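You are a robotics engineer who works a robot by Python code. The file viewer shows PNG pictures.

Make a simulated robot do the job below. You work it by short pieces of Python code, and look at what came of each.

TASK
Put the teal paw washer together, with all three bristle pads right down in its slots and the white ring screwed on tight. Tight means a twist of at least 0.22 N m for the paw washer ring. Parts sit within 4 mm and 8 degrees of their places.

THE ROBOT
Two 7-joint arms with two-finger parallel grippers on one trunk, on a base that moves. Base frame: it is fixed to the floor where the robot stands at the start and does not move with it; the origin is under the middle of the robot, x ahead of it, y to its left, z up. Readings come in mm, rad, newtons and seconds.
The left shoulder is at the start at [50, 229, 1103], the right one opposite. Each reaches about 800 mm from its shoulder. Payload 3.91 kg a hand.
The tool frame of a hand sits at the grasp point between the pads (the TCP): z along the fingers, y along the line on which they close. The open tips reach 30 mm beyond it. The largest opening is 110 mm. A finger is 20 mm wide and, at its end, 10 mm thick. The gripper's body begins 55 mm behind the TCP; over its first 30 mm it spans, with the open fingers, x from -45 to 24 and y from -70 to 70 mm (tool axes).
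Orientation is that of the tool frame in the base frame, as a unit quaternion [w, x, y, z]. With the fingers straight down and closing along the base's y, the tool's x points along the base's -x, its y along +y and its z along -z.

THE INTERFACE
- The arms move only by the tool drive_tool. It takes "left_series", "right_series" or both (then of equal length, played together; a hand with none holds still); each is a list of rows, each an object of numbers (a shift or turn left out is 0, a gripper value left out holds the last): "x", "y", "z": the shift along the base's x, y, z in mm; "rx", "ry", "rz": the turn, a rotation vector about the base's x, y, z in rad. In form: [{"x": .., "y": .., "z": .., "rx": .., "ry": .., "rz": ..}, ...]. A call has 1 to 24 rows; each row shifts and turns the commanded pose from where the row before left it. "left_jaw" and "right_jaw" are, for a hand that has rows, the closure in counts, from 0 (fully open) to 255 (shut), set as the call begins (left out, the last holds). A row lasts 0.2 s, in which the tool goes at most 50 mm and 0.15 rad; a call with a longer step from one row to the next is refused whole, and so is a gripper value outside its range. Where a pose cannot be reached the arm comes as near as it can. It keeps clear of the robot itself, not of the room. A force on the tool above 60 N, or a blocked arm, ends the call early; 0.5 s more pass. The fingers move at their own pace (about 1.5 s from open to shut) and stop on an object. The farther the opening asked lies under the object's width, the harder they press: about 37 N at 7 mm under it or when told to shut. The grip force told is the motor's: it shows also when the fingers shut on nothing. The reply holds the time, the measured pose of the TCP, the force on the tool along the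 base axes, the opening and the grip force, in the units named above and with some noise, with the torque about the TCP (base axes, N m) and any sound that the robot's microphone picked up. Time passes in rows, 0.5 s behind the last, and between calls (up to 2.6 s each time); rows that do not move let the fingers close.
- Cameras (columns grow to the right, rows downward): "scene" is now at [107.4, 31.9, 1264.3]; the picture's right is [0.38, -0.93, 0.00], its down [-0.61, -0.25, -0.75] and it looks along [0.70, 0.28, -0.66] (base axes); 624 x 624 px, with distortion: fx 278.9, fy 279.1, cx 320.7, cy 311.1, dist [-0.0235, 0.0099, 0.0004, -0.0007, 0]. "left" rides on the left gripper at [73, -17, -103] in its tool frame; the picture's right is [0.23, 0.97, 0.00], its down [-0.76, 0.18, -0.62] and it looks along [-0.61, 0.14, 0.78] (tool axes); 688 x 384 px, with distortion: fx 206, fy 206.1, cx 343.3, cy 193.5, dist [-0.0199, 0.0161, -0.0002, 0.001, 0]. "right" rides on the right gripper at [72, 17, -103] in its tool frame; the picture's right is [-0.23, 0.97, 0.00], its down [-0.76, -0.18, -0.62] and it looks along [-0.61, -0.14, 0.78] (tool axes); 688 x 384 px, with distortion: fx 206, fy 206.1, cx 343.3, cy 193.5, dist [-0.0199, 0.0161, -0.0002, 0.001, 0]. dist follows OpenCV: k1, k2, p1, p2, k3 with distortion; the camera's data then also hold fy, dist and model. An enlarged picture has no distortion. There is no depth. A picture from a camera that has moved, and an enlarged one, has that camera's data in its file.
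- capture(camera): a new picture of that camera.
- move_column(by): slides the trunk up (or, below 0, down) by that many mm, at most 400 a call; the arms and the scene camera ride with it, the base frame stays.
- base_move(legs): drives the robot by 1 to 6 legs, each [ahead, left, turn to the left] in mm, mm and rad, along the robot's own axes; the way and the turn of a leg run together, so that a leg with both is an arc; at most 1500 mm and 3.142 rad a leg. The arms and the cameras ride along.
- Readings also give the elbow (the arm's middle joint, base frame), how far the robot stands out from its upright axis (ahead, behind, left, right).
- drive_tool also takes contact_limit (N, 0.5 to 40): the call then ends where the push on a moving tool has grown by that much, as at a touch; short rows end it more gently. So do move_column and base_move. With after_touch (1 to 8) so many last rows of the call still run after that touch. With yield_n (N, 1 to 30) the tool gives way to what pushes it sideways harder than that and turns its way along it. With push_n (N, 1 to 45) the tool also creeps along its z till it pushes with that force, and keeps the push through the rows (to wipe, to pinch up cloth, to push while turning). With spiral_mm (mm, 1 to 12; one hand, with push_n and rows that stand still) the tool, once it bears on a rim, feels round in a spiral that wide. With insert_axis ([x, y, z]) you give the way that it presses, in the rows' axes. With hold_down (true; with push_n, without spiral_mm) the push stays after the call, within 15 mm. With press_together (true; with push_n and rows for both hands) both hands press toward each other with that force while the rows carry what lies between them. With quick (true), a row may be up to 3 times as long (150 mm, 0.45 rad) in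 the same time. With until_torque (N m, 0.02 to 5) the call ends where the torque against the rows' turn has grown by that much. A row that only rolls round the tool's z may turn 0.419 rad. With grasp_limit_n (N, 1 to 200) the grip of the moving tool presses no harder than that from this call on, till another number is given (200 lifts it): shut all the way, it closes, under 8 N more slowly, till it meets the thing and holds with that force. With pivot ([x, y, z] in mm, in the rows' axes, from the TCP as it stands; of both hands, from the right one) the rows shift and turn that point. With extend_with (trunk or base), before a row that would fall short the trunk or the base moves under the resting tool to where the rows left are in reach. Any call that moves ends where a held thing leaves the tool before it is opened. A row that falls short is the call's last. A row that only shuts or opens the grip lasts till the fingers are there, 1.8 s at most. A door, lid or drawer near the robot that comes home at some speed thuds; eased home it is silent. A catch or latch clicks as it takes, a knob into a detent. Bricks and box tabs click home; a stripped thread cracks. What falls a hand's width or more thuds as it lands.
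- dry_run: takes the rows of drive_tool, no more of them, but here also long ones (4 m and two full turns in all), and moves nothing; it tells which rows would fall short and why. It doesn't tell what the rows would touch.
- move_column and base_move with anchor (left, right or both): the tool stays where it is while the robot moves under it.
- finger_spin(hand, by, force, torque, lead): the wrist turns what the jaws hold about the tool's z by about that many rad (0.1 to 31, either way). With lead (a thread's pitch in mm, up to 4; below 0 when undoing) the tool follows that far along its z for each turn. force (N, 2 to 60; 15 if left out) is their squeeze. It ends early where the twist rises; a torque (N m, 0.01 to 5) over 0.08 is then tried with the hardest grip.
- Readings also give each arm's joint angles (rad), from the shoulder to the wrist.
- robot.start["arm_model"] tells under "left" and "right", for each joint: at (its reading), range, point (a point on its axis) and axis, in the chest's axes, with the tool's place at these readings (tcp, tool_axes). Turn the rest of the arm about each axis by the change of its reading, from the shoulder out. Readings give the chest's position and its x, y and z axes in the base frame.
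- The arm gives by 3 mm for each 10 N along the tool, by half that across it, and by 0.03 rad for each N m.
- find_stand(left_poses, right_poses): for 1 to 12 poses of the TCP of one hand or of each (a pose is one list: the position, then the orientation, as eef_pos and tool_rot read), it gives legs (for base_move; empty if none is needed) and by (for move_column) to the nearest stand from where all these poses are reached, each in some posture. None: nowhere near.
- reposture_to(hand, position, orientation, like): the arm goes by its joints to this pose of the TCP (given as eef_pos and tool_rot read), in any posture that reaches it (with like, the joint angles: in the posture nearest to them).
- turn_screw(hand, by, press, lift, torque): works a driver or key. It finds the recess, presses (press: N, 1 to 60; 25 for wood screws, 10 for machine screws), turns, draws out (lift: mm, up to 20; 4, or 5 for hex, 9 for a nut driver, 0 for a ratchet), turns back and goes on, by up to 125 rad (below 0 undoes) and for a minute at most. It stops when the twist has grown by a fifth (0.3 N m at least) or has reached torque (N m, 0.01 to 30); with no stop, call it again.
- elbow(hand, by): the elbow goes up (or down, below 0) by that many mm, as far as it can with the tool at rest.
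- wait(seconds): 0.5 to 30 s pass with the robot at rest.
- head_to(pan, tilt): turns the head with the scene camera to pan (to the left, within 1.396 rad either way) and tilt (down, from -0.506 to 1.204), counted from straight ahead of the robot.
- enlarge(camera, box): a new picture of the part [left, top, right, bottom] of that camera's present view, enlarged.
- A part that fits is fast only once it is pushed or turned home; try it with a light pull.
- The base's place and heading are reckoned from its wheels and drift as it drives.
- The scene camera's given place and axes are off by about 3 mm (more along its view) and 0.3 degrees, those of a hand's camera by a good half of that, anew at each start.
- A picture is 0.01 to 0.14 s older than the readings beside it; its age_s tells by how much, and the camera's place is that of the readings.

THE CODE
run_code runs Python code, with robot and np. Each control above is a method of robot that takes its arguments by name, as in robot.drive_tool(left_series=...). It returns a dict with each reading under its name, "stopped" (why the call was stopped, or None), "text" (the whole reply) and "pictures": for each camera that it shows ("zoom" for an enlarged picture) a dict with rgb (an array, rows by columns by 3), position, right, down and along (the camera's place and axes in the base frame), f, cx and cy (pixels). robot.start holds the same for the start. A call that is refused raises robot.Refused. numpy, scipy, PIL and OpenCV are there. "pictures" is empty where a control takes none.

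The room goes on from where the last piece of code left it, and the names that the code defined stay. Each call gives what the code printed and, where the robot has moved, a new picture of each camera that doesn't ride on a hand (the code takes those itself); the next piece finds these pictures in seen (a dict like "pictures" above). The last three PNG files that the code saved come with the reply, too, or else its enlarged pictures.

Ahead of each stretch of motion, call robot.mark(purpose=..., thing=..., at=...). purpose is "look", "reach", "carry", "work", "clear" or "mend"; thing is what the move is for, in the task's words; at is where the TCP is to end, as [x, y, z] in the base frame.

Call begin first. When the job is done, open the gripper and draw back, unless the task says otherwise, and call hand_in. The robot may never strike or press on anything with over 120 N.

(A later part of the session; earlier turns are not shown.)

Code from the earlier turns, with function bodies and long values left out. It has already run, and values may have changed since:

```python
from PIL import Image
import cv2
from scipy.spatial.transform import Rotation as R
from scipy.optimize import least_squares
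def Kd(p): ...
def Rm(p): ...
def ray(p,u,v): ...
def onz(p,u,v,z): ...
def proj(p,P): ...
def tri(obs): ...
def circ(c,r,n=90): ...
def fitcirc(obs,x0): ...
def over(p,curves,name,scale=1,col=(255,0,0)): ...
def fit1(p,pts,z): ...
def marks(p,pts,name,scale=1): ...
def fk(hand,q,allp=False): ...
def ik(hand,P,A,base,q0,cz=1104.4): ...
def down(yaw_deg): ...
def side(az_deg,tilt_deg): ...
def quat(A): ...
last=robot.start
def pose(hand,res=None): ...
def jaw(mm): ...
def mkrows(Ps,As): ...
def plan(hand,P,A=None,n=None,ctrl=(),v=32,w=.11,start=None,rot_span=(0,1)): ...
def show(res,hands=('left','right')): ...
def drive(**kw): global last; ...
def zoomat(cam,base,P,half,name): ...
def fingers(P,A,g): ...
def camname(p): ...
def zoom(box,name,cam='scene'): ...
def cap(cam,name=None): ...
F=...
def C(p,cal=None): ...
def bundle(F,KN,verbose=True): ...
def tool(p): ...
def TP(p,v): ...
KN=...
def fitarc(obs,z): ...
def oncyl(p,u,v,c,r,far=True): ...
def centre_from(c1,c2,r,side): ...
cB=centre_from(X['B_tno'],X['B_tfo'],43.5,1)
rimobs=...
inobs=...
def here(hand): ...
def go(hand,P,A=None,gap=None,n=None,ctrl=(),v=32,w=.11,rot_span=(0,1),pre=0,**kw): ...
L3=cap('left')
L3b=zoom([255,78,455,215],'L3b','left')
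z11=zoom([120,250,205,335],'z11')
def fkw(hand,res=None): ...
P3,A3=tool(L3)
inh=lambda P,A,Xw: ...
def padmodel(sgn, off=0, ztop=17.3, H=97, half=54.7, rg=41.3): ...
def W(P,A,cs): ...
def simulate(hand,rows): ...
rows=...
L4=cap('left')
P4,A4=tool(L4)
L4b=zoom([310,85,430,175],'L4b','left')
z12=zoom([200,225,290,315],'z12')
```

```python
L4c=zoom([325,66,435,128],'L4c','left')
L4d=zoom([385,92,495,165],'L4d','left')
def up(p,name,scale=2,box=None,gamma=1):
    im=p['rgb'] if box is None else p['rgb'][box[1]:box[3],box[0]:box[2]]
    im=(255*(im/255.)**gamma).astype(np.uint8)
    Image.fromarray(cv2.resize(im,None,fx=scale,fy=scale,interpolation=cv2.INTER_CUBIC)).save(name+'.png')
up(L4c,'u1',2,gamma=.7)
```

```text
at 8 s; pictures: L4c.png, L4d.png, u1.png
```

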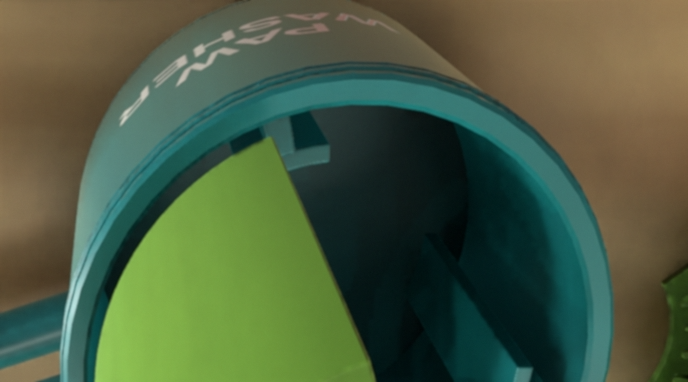

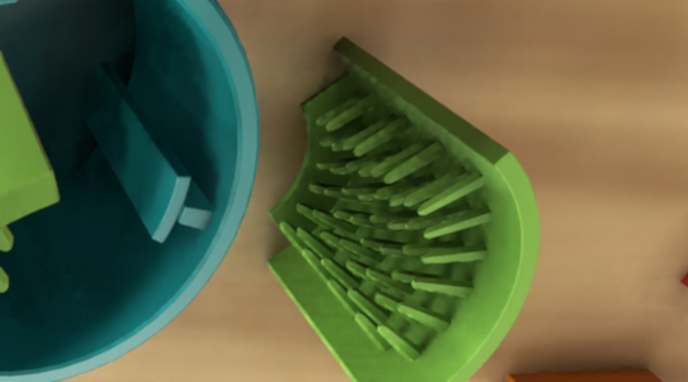

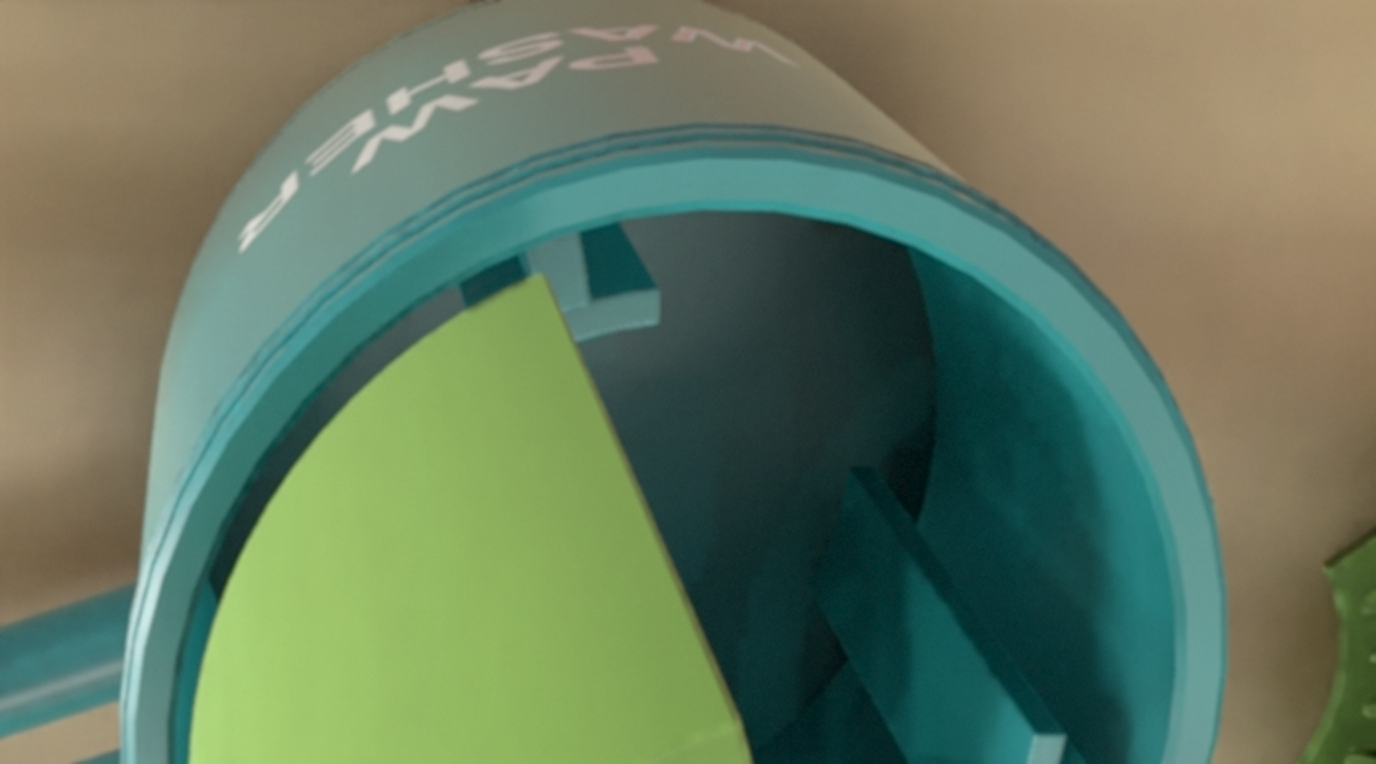

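```python
h=lambda p,pts:[(p,(u-.5)/2,(v-.5)/2) for u,v in pts]
F['fl1'].append((L4d,184,178));F['fl2'].append((L4d,158,240));F['nr2'].append((L4c,329,153))
F['B_tno'].append((L4d,509,151));F['B_tni'].append((L4d,495,164));F['B_bno'].append((L4d,344,37))
for k in ('W1','W2','W3'):F.pop(k,None)
CAL,X=bundle(F,KN)
in4=h(L4c,[(168,740),(185,605),(250,472),(350,358),(480,268),(620,220),(740,209),(900,242),(1040,330),(1140,470),(1173,620),(1165,740)])+h(L4b,[(1108,250),(1080,430),(990,560),(870,636),(740,661),(660,657)])
for zz in (861,863.5,866):print(zz,[fitarc(o,zz)[0] for o in rimobs+inobs+[in4]])
cc=fitarc(in4,863.5);print(cc)
def polar(P,c): d=P[:2]-c[:2];return round(float(np.linalg.norm(d)),1),round(float(np.degrees(np.arctan2(d[1],d[0]))),1)
for nm,o in dict(near=h(L4c,[(657,290),(659,321),(590,303),(581,235),(524,254)]),left=h(L4b,[(1012,346),(1033,347),(970,443),(987,453),(1022,394),(1067,403),(1012,421),(1056,431)])).items():
    print(nm,[polar(onz(C(p),u,v,855.5),cc[0]) for p,u,v in o])
print('pad corner',tri([(C(L4c),271,136),(C(z12),255,502)]));pc=onz(C(L4c),271,136,P4[2]-114.1);print(pc,inh(P4,A4,pc),polar(pc,cc[0]))
pb=h(L4c,[(542,273),(470,306),(380,373),(300,462),(240,560),(205,660)])
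print([polar(onz(C(p),u,v,P4[2]-114.1),cc[0]) for p,u,v in pb])
print([polar(inh(P4,A4,onz(C(p),u,v,P4[2]-114.1)),np.array([0,41.3])) for p,u,v in pb])
```

```text
{'scene': array([-1.38,  3.56, -1.52,  0.06, -0.08,  0.11,  0.15, -0.28, -0.65]), 'left': array([-1.08, -2.25,  0.08,  0.11, -0.07, -0.  ,  1.04, -2.35, -0.63]), 'right': array([ 0.49,  0.4 , -0.14,  0.04, -0.05, -0.03, -0.04, -0.93, -0.75])} rms 0.5162877504073594
A_tno [409.31 622.25 857.18] [1.0, 1.5, 0.4, 0.9]
A_tni [412.46 622.89 858.42] [0.3, 1.2, 0.3, 1.1]
A_tfo [475.29 595.47 857.2 ] [1.5, 0.1, 1.1]
A_tfi [473.23 598.5  857.63] [0.9, 0.4, 0.8]
A_bno [409.96 622.99 761.  ] [1.3, 0.7, 0.7, 1.1]
B_tno [491.66 517.51 856.78] [0.7, 0.6, 0.9, 0.1]
B_tni [494.93 516.26 856.67] [0.3, 1.0, 1.1, 0.2]
B_bno [492.64 519.05 759.22] [0.2, 0.7, 0.6, 0.1]
B_tfo [561.4  533.94 856.5 ] [0.4, 0.2]
orange [583.13 648.3  784.78] [0.1, 0.5, 0.4]
tab [582.06 249.07 760.08] [0.3, 0.6, 0.5, 1.0]
hub [684.56 482.52 785.  ] [0.3, 0.2]
heart [456.57 741.77 771.59] [0.4, 0.3, 0.7, 0.5]
fl1 [515.88 453.16 855.29] [0.4, 0.2, 0.3]
fl2 [530.85 454.07 854.99] [0.2, 0.2, 0.1]
nr1 [498.66 392.   854.57] [0.9, 0.9]
nr2 [490.91 404.3  854.13] [0.6, 0.4, 0.4]
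[1.2, 0.1, 0.2, 0.7, 0.2, 0.3, 0.6]
861 [array([527.1 , 419.4 ,  49.51]), array([527.42, 418.07,  49.65]), array([524.07, 416.73,  48.62]), array([526.67, 417.74,  45.63]), array([524.45, 416.58,  44.79]), array([525.68, 417.31,  45.91])]
863.5 [array([524.47, 416.99,  49.2 ]), array([524.87, 417.65,  49.21]), array([521.99, 417.79,  48.12]), array([524.13, 417.32,  45.23]), array([522.37, 417.64,  44.34]), array([524.87, 416.61,  45.41])]
866 [array([521.83, 414.57,  48.9 ]), array([522.32, 417.22,  48.78]), array([519.91, 418.85,  47.63]), array([521.59, 416.9 ,  44.82]), array([520.29, 418.7 ,  43.88]), array([524.06, 415.91,  44.91])]
(array([524.87, 416.61,  45.41]), array([-77.41,   3.2 ]), array([-0.14,  0.43,  0.23,  0.  ,  0.02, -0.07, -0.07, -0.17, -0.17,
       -0.01, -0.16, -0.15,  0.01,  0.22,  0.65,  0.32, -0.59, -0.36]))
near [(37.9, -159.2), (35.4, -159.6), (37.8, -150.7), (43.2, -150.8), (43.2, -144.3)]
left [(35.9, 104.5), (38.7, 104.3), (35.7, 81.6), (38.8, 81.2), (39.3, 94.7), (45.9, 94.6), (39.6, 89.0), (46.2, 89.5)]
pad corner (array([487.57, 390.74, 872.77]), [0.39, 0.39])
[487.54 390.15 874.54] [ 35.58  16.95 114.21] (45.8, -144.7)
[(45.7, -144.6), (45.8, -137.2), (45.4, -126.7), (44.8, -115.1), (44.4, -103.5), (43.9, -92.2)]
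[(43.1, -34.4), (43.3, -42.3), (43.1, -53.4), (43.0, -65.5), (43.0, -77.6), (43.0, -89.3)]
at 8 s; pictures: none, as the robot has not moved
```

```python
go('left',[526.6,375.4,974],down(92.5),n=3,ctrl=[[526.6,375.4,985]],contact_limit=4)
L5=cap('left');P5,A5=tool(L5);L5c=zoom([325,72,435,134],'L5c','left');z13=zoom([200,245,290,335],'z13');up(L5c,'u1',2,gamma=.7)
```

```text
t 9.2 stopped None
left [527.8 375.7 972.8] yaw 92.52 z [   -6.    -2. -1000.] F [0.8, 0.4, 0.2] T [-0.02, -0.02, -0.01] gap 4.0 grip 37.0
  > left joints allow a turn about the tool's z of: [3.316, -2.793]
 cam-derived [528.88 375.55 973.58] yaw 92.46 [   -5.    -3. -1000.]
at 9 s; pictures: scene, L5c.png, z13.png, u1.png
```

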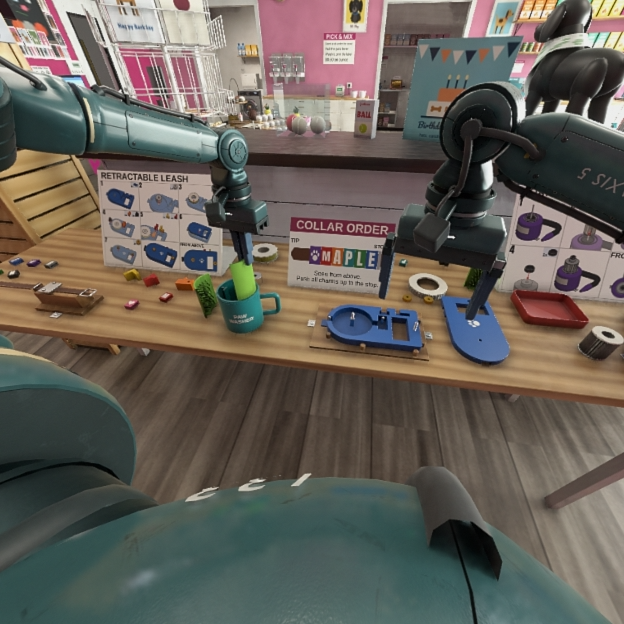

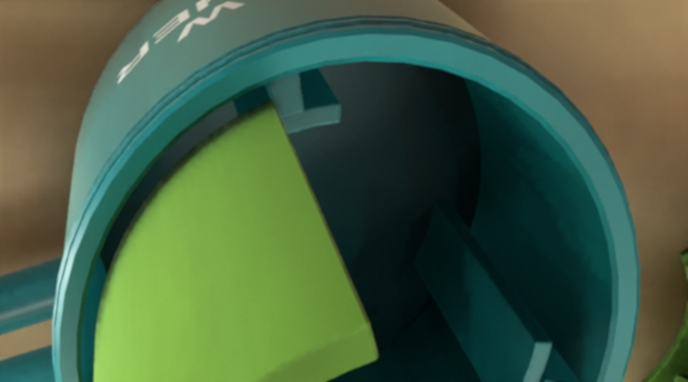

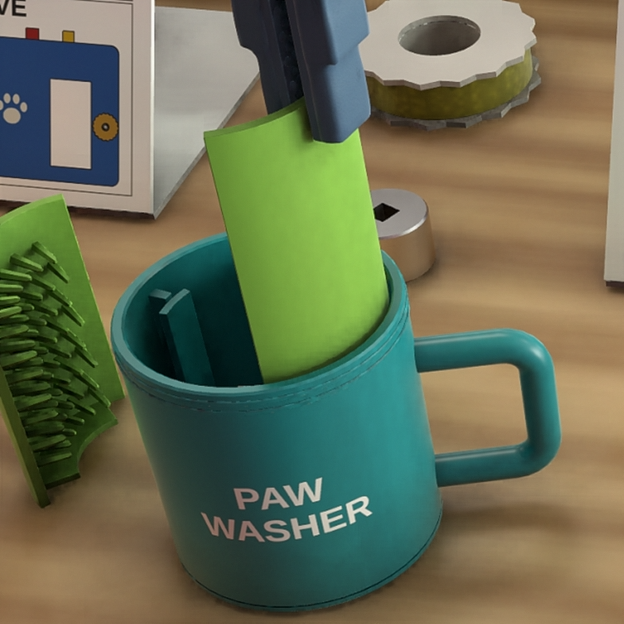

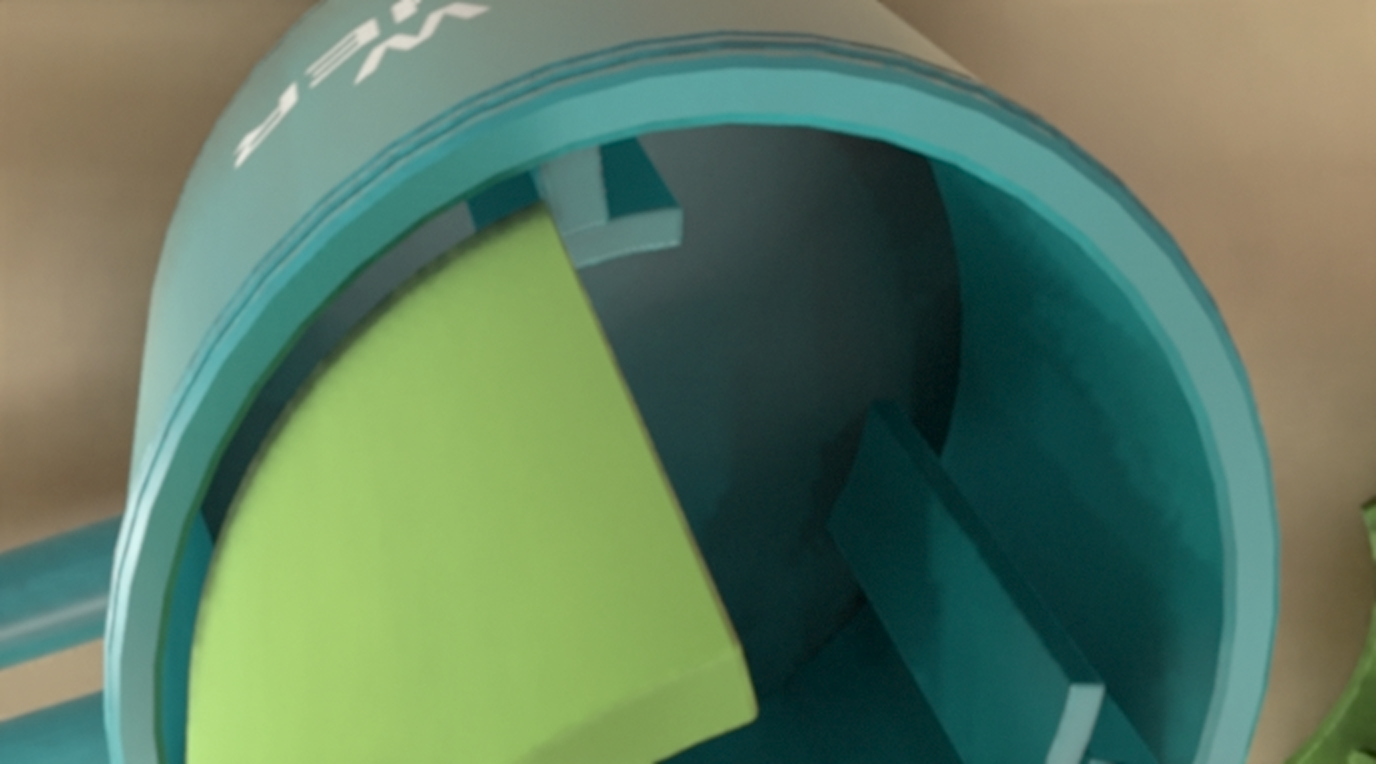

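```python
in5=h(L5c,[(160,740),(160,600),(215,440),(320,305),(440,213),(560,155),(720,122),(880,138),(1020,195),(1140,305),(1210,450),(1225,600),(1200,740)])
cc5=fitarc(in5,863.5);print(cc5)
for nm,o in dict(near=h(L5c,[(680,208),(681,243),(607,220),(598,148),(535,172)])).items():
    print(nm,[polar(onz(C(p),u,v,855),cc5[0]) for p,u,v in o])
pb=h(L5c,[(545,201),(475,233),(380,305),(300,390),(235,500),(200,600)])
print([polar(onz(C(p),u,v,P5[2]-114.1),cc5[0]) for p,u,v in pb])
print([polar(inh(P5,A5,onz(C(p),u,v,P5[2]-114.1)),np.array([0,41.5])) for p,u,v in pb])
print('axis bottom',P5+A5@[0,41.5,114.1])
```

```text
(array([525.61, 415.17,  45.18]), array([-70.85, 102.17]), array([-0.46,  0.28,  0.48,  0.1 , -0.18, -0.18, -0.14, -0.19,  0.05,
        0.19,  0.17, -0.03, -0.1 ]))
near [(37.5, -159.5), (34.9, -159.8), (37.6, -150.7), (42.8, -150.8), (42.6, -144.0)]
[(41.4, -144.0), (41.5, -136.0), (41.2, -123.7), (41.4, -111.3), (41.6, -97.3), (41.9, -85.3)]
[(43.0, -34.4), (43.2, -42.0), (43.0, -53.9), (43.1, -65.8), (43.1, -79.2), (43.3, -90.9)]
axis bottom [526.54 416.63 859.36]
at 9 s; pictures: none, as the robot has not moved
```

```python
rows=[dict(x=-.45,y=-1.45,z=-1,rz=.0105),dict(z=-2),dict(z=-3),dict(z=-4)]+[dict(z=-68.5/7,ry=-.001,x=-.11)]*7
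drive(left_series=rows,contact_limit=4)
L6=cap('left');P6,A6=tool(L6);print(P6,np.round(A6[:,2]*1000))
L6c=zoom([300,100,480,220],'L6c','left');z14=zoom([200,245,290,335],'z14')
```

```text
t 13.2 stopped None
left [526.9 375.8 894. ] yaw 92.98 z [    0.     0. -1000.] F [-0.5, -0.1, -0.3] T [-0.03, 0.0, 0.01] gap 4.0 grip 37.3
  > left joints allow a turn about the tool's z of: [3.316, -2.793]
[526.47 375.48 894.64] [    2.     1. -1000.]
at 13 s; pictures: scene, L6c.png, z14.png
```

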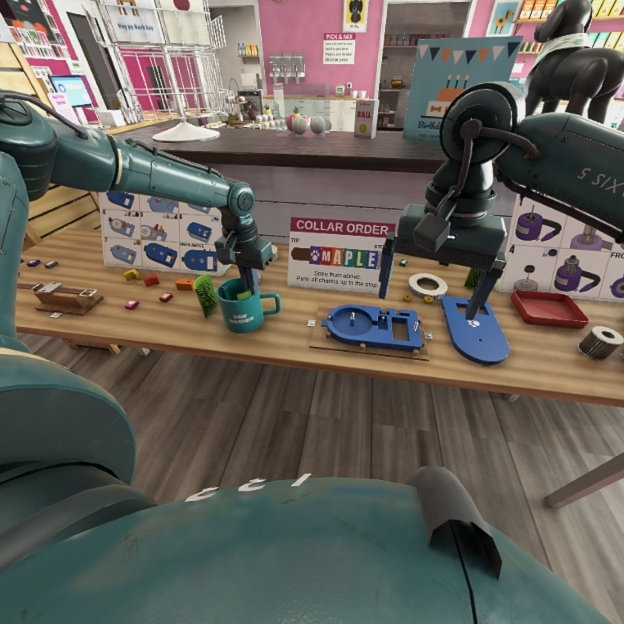

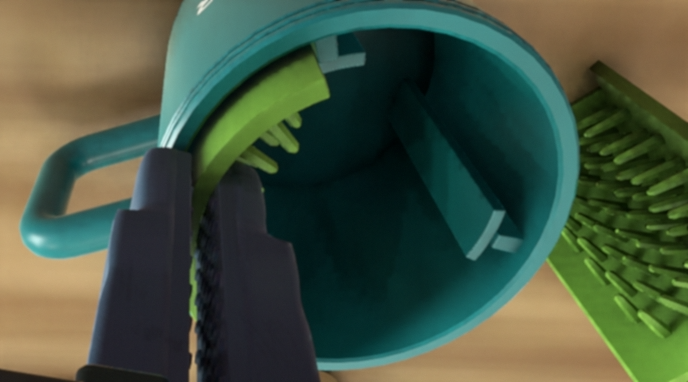

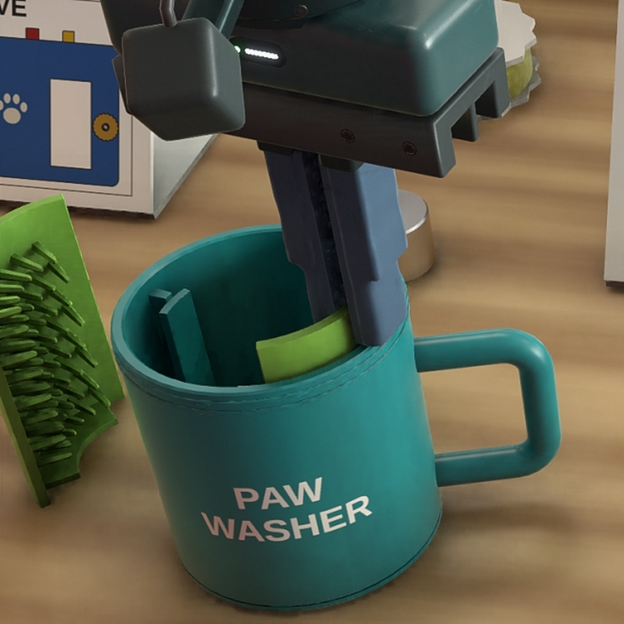

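```python
robot.mark(purpose='clear',thing='bristle pad',at=[526.5,375.5,895])
drive(left_series=[{'z':0}],left_jaw=jaw(26))
L7=cap('left');L7c=zoom([300,100,480,220],'L7c','left');z15=zoom([205,265,290,340],'z15');up(L7c,'u1',2,gamma=.7)
```

```text
t 13.7 stopped None
left [527.  375.8 894. ] yaw 92.98 z [    2.     0. -1000.] F [0.4, -0.2, -0.8] T [-0.01, 0.02, 0.01] gap 26.0 grip 0.1
  > left joints allow a turn about the tool's z of: [3.316, -2.793]
at 14 s; pictures: scene, L7c.png, z15.png, u1.png
```

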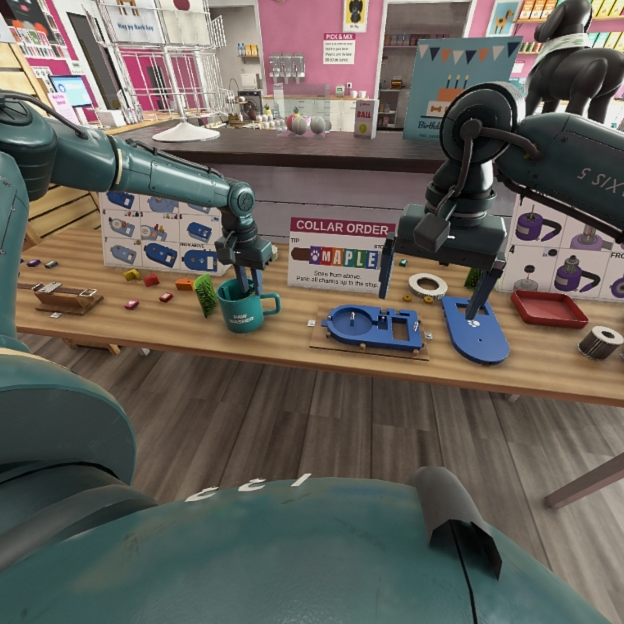

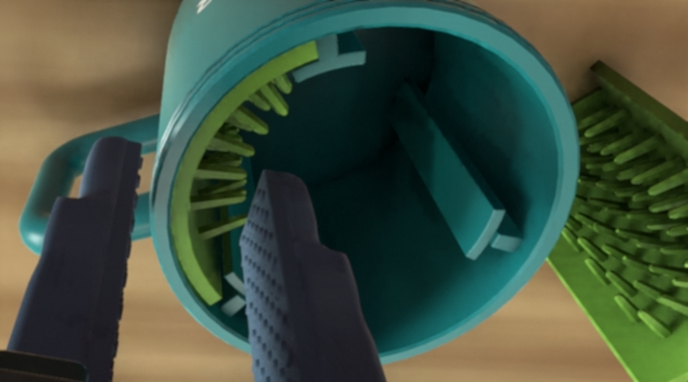

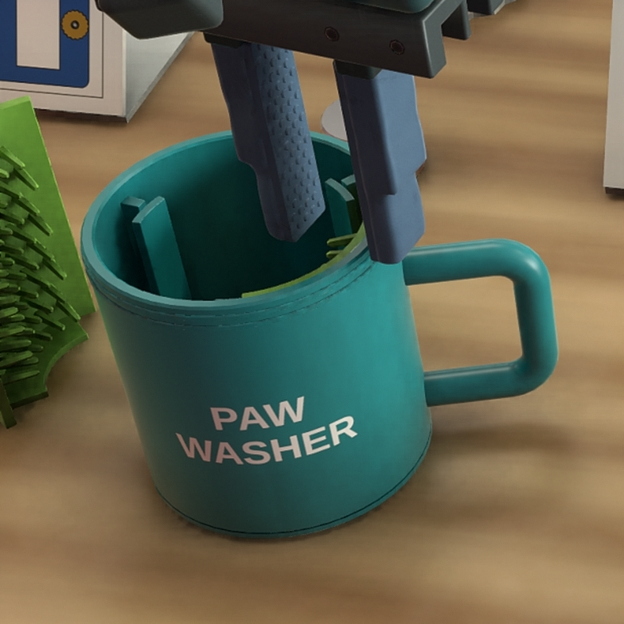

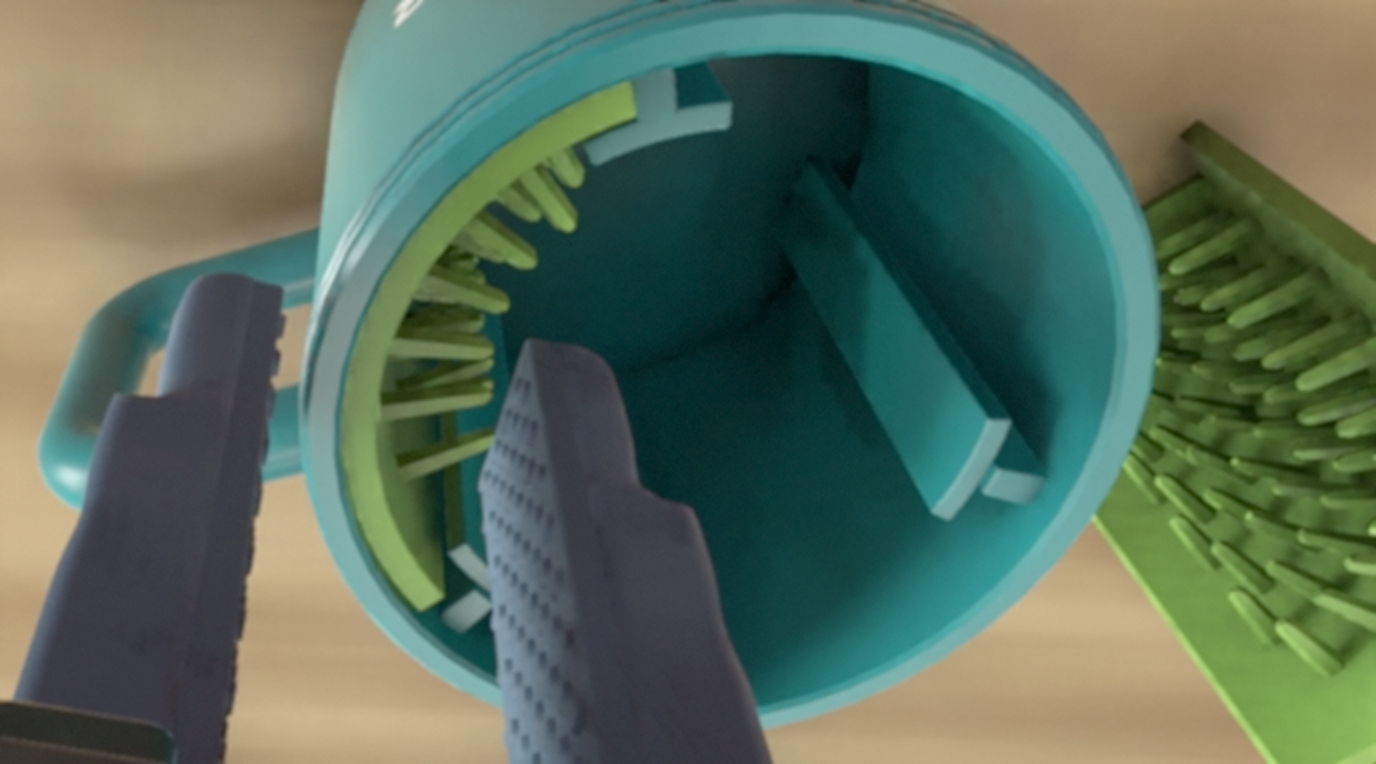

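```python
print('pad top',tri([(C(z15),243,294),(C(L7c),317.7,59.7)]))
L7d=zoom([330,145,410,190],'L7d','left');up(L7d,'u1',2,gamma=.7)
z16=zoom([225,272,270,312],'z16')
in7=h(L7c,[(342,430),(360,330),(420,225),(500,147),(600,93),(760,55),(900,68),(1020,135),(1095,230),(1115,330),(1090,460),(1010,570),(890,660),(770,703),(490,673),(420,615),(365,530)])
cc7=fitarc(in7,863.5);print(cc7)
print([polar(onz(C(p),u,v,855),cc7[0]) for p,u,v in h(L7c,[(676,105),(731,103),(585,145),(998,467),(982,493),(1045,478),(1027,503),(448,551),(465,543),(442,617),(460,632)])])
print([polar(onz(C(p),u,v,860),cc7[0]) for p,u,v in h(L7c,[(636,120),(632,82),(422,610),(444,596)])])
```

```text
pad top (array([490.48, 391.32, 862.98]), [0.33, 0.33])
(array([522.93, 415.41,  44.4 ]), array([-75.96, -56.78]), array([ 0.1 ,  0.33,  0.42,  0.51,  0.12, -0.09, -0.12, -0.56, -0.24,
       -0.24,  0.37,  0.07,  0.37,  0.22,  0.07, -0.7 , -0.64]))
[(37.6, -150.3), (36.9, -159.2), (36.9, -134.7), (39.9, 93.0), (40.1, 87.1), (46.6, 92.8), (46.6, 87.8), (38.2, -37.7), (35.6, -37.3), (46.2, -26.4), (46.6, -21.8)]
[(39.2, -143.2), (43.1, -143.9), (44.7, -34.0), (40.9, -34.0)]
at 14 s; pictures: L7d.png, u1.png, z16.png
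```

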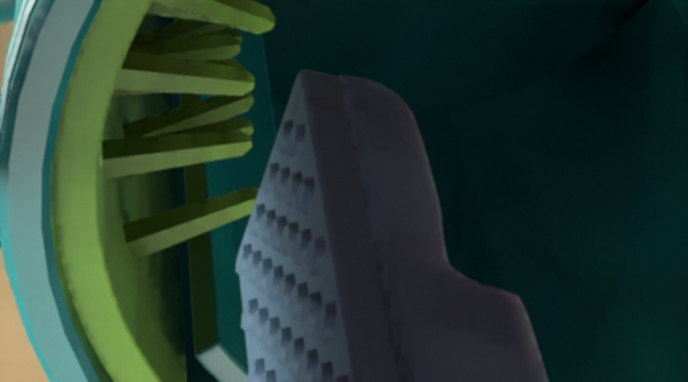

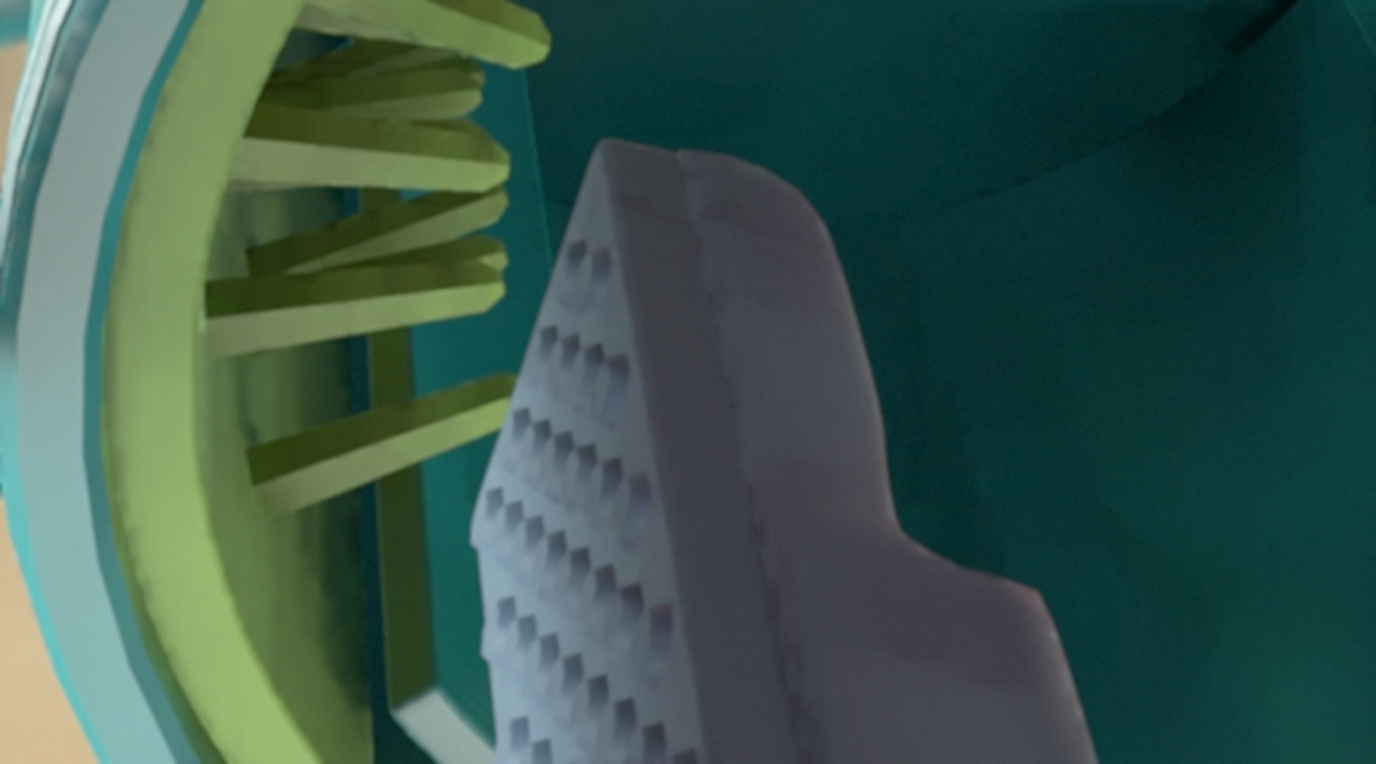

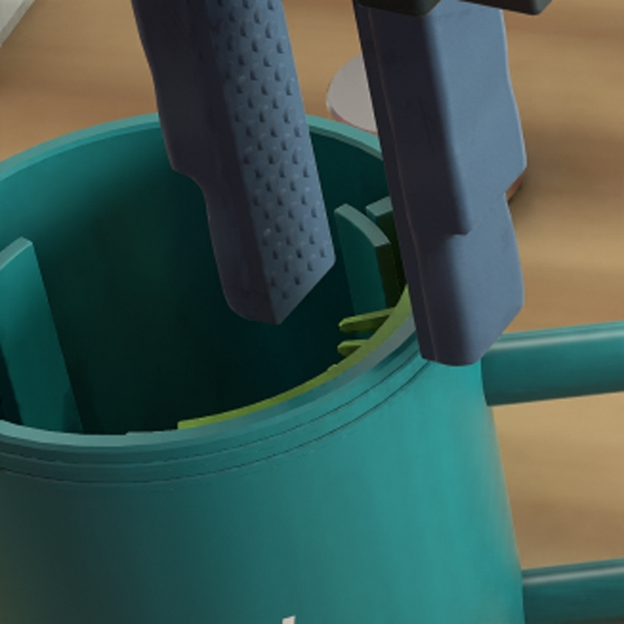

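```python
def height_on_line(p,u,v,xy):
    o,d=ray(C(p),u,v);t=(xy-o[:2])@d[:2]/(d[:2]@d[:2]);Q=o+t*d;return Q[2],np.linalg.norm(Q[:2]-xy)
for p,top,bot in ((L4c,(1033,735),(852,467)),(L5c,(1072,684),(872,402)),(L7c,(990,420),(808,160))):
    T=onz(C(p),(top[0]-.5)/2,(top[1]-.5)/2,856);print(T,height_on_line(p,(bot[0]-.5)/2,(bot[1]-.5)/2,T[:2]))
T=onz(C(L4d),509,151,857);print('pad B',height_on_line(L4d,344,37,T[:2]))
print(tri([(C(L4c),426,233),(C(L5c),436,201),(C(L7c),404,80)]))
```

```text
[515.82 451.06 856.  ] (np.float64(769.1546041605311), np.float64(0.37297516010022747))
[516.67 449.56 856.  ] (np.float64(769.3421218397094), np.float64(0.020270168745460688))
[514.58 449.65 856.  ] (np.float64(769.2097168549878), np.float64(0.24512079378269974))
pad B (np.float64(763.0512830928003), np.float64(0.5338988585983019))
(array([517.99, 453.85, 758.71]), [0.77, 1.18, 0.41])
at 14 s; pictures: none, as the robot has not moved
```

```python
robot.mark(purpose='reach',thing='bristle pad',at=[522.7,542,875])
go('left',[522.7,542,903],down(103.3),ctrl=[[526.5,380,935],[522.7,540,935]])
L8=cap('left');P8,A8=tool(L8);L8b=zoom([230,75,450,205],'L8b','left');up(L8b,'u1',2);z17=zoom([170,255,250,335],'z17')
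```

```text
t 15.6 stopped None
left [520.2 542.3 902.6] yaw 102.97 z [    0.    -4. -1000.] F [0.1, 0.0, -0.4] T [-0.01, 0.03, -0.01] gap 26.0 grip 0.0
  > left joints allow a turn about the tool's z of: [2.967, -3.142]
 cam-derived [521.58 541.48 902.76] yaw 102.96 [    1.    -6. -1000.]
at 16 s; pictures: scene, L8b.png, u1.png, z17.png
```

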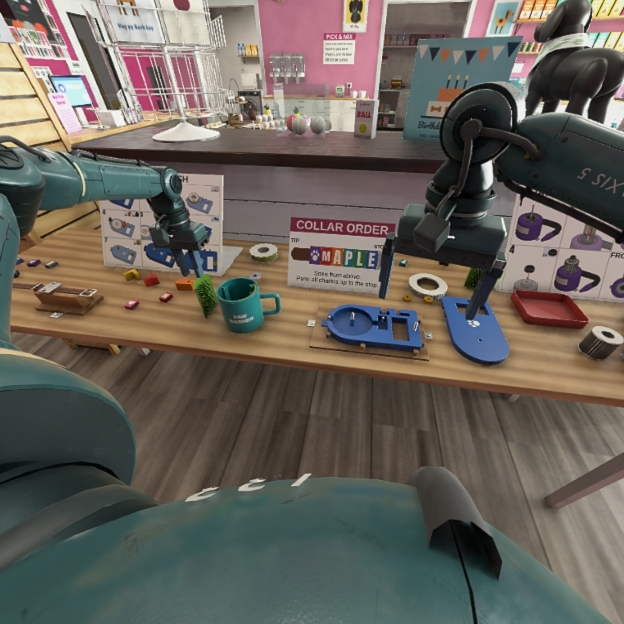

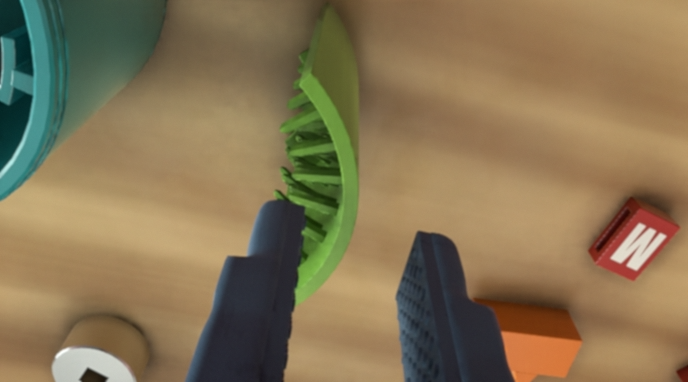

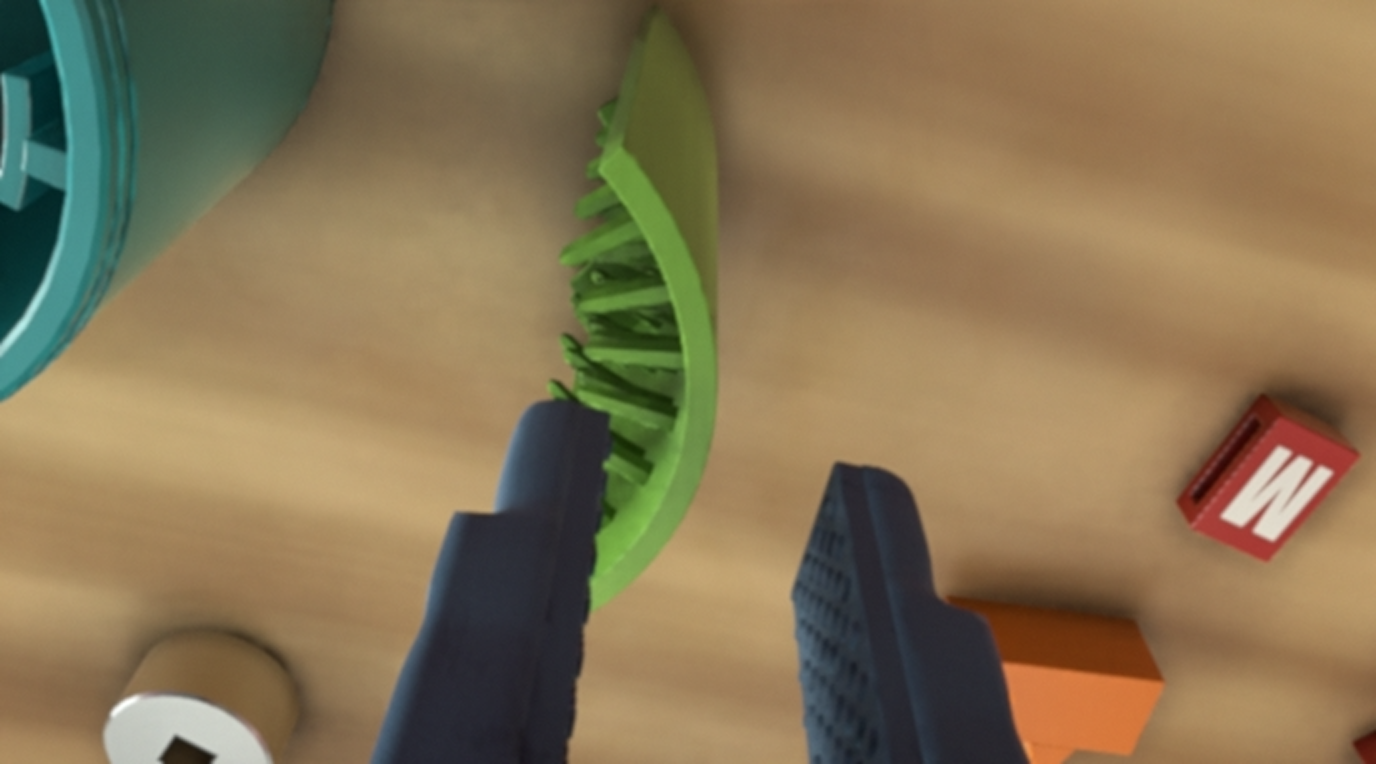

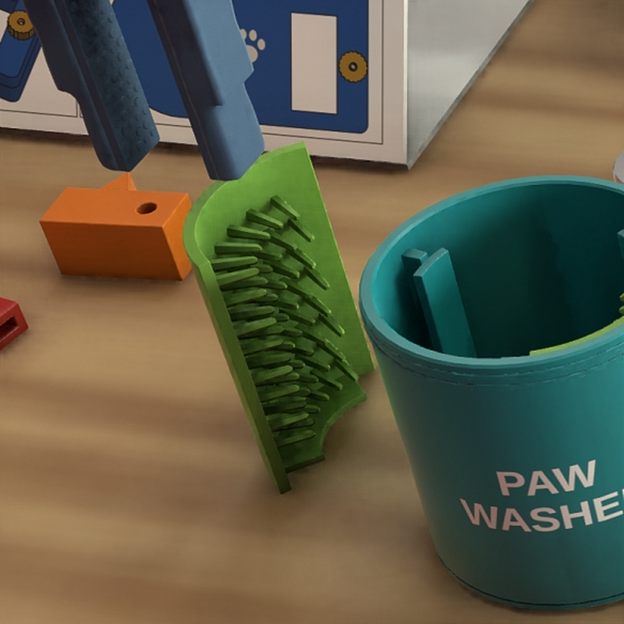

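```python
def fitarc_r(obs,z,r):
    x0=fitarc(obs,z)[0];P=np.array([onz(C(p),u,v,z)[:2] for p,u,v in obs])
    s=least_squares(lambda x:np.linalg.norm(P-x,axis=1)-r,x0[:2]);return s.x,np.degrees(np.arctan2(*(P[[0,-1]]-s.x).T[::-1])),s.fun
oB=h(L8b,[(621,146),(660,200),(692,265),(712,335),(716,410),(703,480),(668,545),(625,590),(595,610)])
cb,an,f=fitarc_r(oB,857.5,43.4);print(cb,an,f)
yawB=an[0]-55;G=np.r_[cb+41.5*np.array([np.cos(np.radians(yawB)),np.sin(np.radians(yawB))]),875];print(yawB,G)
assert abs(yawB-103.3)<3 and np.linalg.norm(G[:2]-[522.7,542])<3
go('left',G,down(yawB),n=3)
drive(left_series=[{'z':0}],left_jaw=255)
L9=cap('left');P9,A9=tool(L9);L9b=zoom([255,78,455,215],'L9b','left');z18=zoom([170,255,250,335],'z18')
over(C(L9b),W(P9,A9,padmodel(-1,ztop=P9[2]-857.5,rg=41.5)),'o1',2);over(C(z18),W(P9,A9,padmodel(-1,ztop=P9[2]-857.5,rg=41.5)),'o2',1)
```

```text
[532.09 499.83] [158.65  62.93] [ 0.17 -0.03 -0.19 -0.14 -0.04  0.24  0.16  0.04 -0.23]
103.64884827484067 [522.3  540.16 875.  ]
t 16.7 stopped None
left [523.5 539.5 875. ] yaw 103.9 z [    5.     5. -1000.] F [0.2, 0.2, 0.0] T [-0.02, 0.0, -0.02] gap 26.0 grip 0.0
  > left joints allow a turn about the tool's z of: [2.967, -3.142]
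 cam-derived [523.63 540.83 874.37] yaw 103.91 [    4.     6. -1000.]
t 17.4 stopped None
left [523.7 539.4 875.2] yaw 103.9 z [    5.     5. -1000.] F [-0.8, -0.7, -0.6] T [-0.03, -0.06, 0.01] gap 4.3 grip 37.1
  > left joints allow a turn about the tool's z of: [2.967, -3.142]
at 17 s; pictures: scene, z18.png, o1.png, o2.png
```

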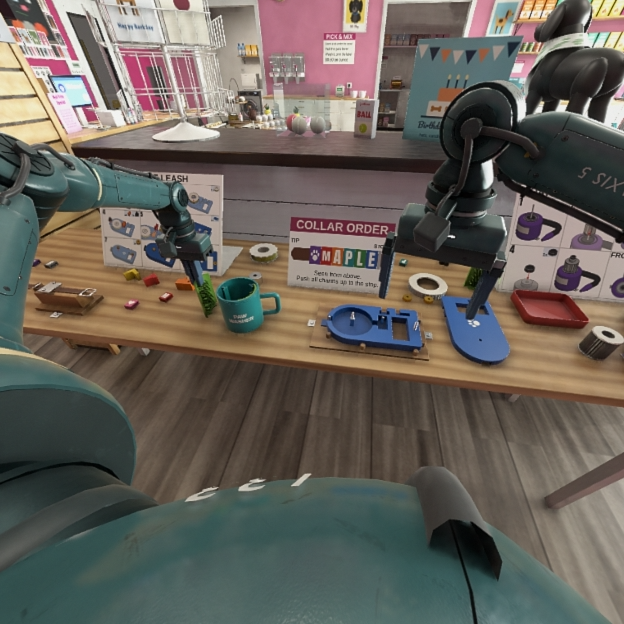

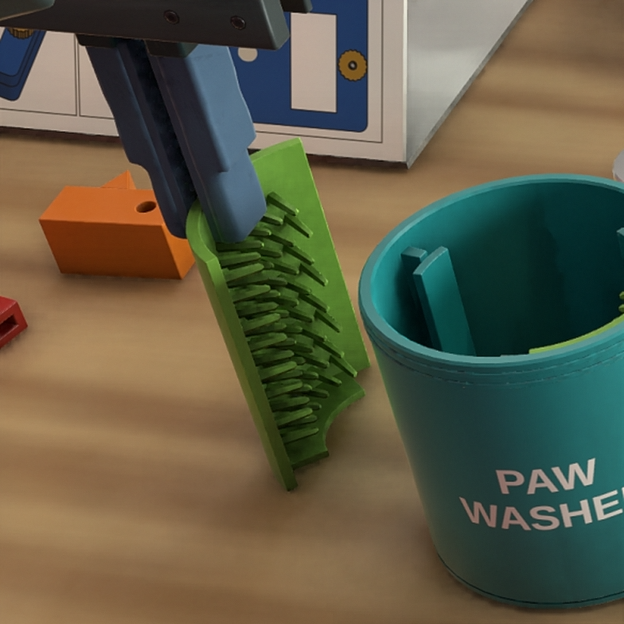

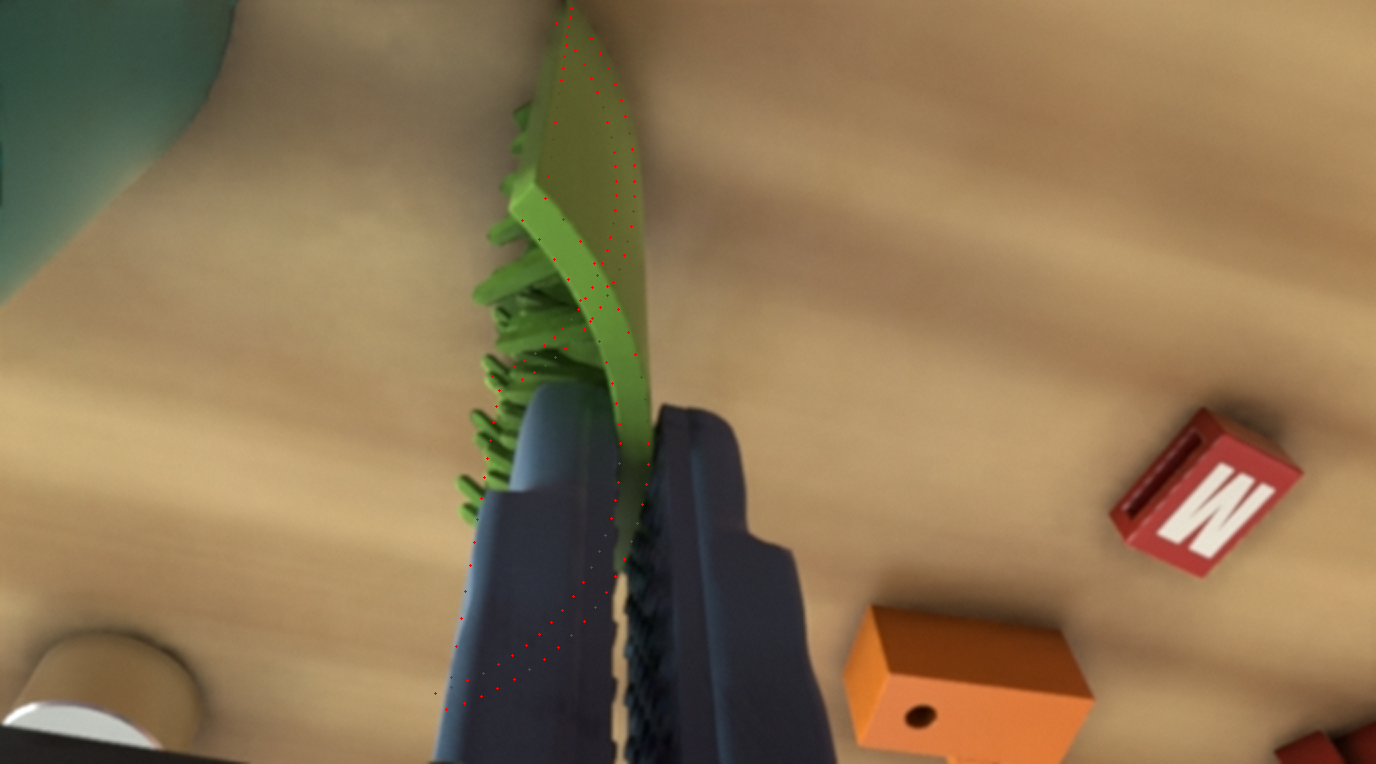

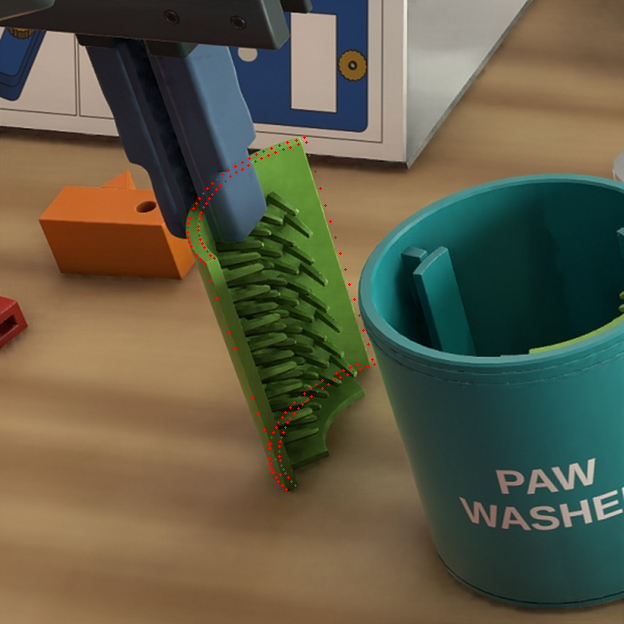

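```python
rows=plan('left',[488.4,436.4,984],down(150.5),ctrl=[[523.6,541,1000],[521,535,1025],[488.4,436.4,1030]],start=here('left'),rot_span=(.15,.95),v=28,w=.12)
ok=True
for P,A in simulate('left',rows):
    b=W(P,A,padmodel(-1))[2];d=np.linalg.norm(b[:,:2]-[524,416],axis=1).min()-49
    print(P,'bottom',round(b[:,2].min()),'dcup',round(d)); ok&=(d>20 or b[:,2].min()>868)
t=robot.dry_run(left_series=rows)['text'];print(t)
assert ok and 'every row' in t
robot.mark(purpose='carry',thing='bristle pad',at=[488.4,436.4,895])
drive(left_series=rows)
L10=cap('left');P10,A10=tool(L10);print(P10,np.round(A10[:,2]*1000))
L10b=zoomat('left',L10,[524.5,416,864],85,'L10b');up(L10b,'u1',2,gamma=.7);z19=zoom([195,235,285,325],'z19')
```

```text
[523.71 540.69 874.61] bottom 760 dcup 57
[523.68 540.69 887.66] bottom 773 dcup 57
[523.49 540.31 913.78] bottom 799 dcup 56
[522.89 538.77 939.84] bottom 825 dcup 50
[521.42 534.67 965.57] bottom 851 dcup 43
[518.14 525.21 989.56] bottom 875 dcup 32
[ 512.09  507.39 1007.28] bottom 893 dcup 14
[ 504.15  483.76 1014.39] bottom 900 dcup -4
[ 496.    459.3  1011.38] bottom 897 dcup -13
[489.46 439.59 996.45] bottom 882 dcup -8
[488.4 436.4 984. ] bottom 870 dcup -6
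every row is in reach
t 19.9 stopped None
left [487.  435.6 982.8] yaw 150.51 z [   -3.    -2. -1000.] F [-0.1, 0.5, -0.4] T [0.02, -0.02, -0.04] gap 4.2 grip 37.3
  > left joints allow a turn about the tool's z of: [4.189, -1.92]
[487.71 436.05 983.25] [   -5.    -1. -1000.]
at 20 s; pictures: scene, L10b.png, u1.png, z19.png
```

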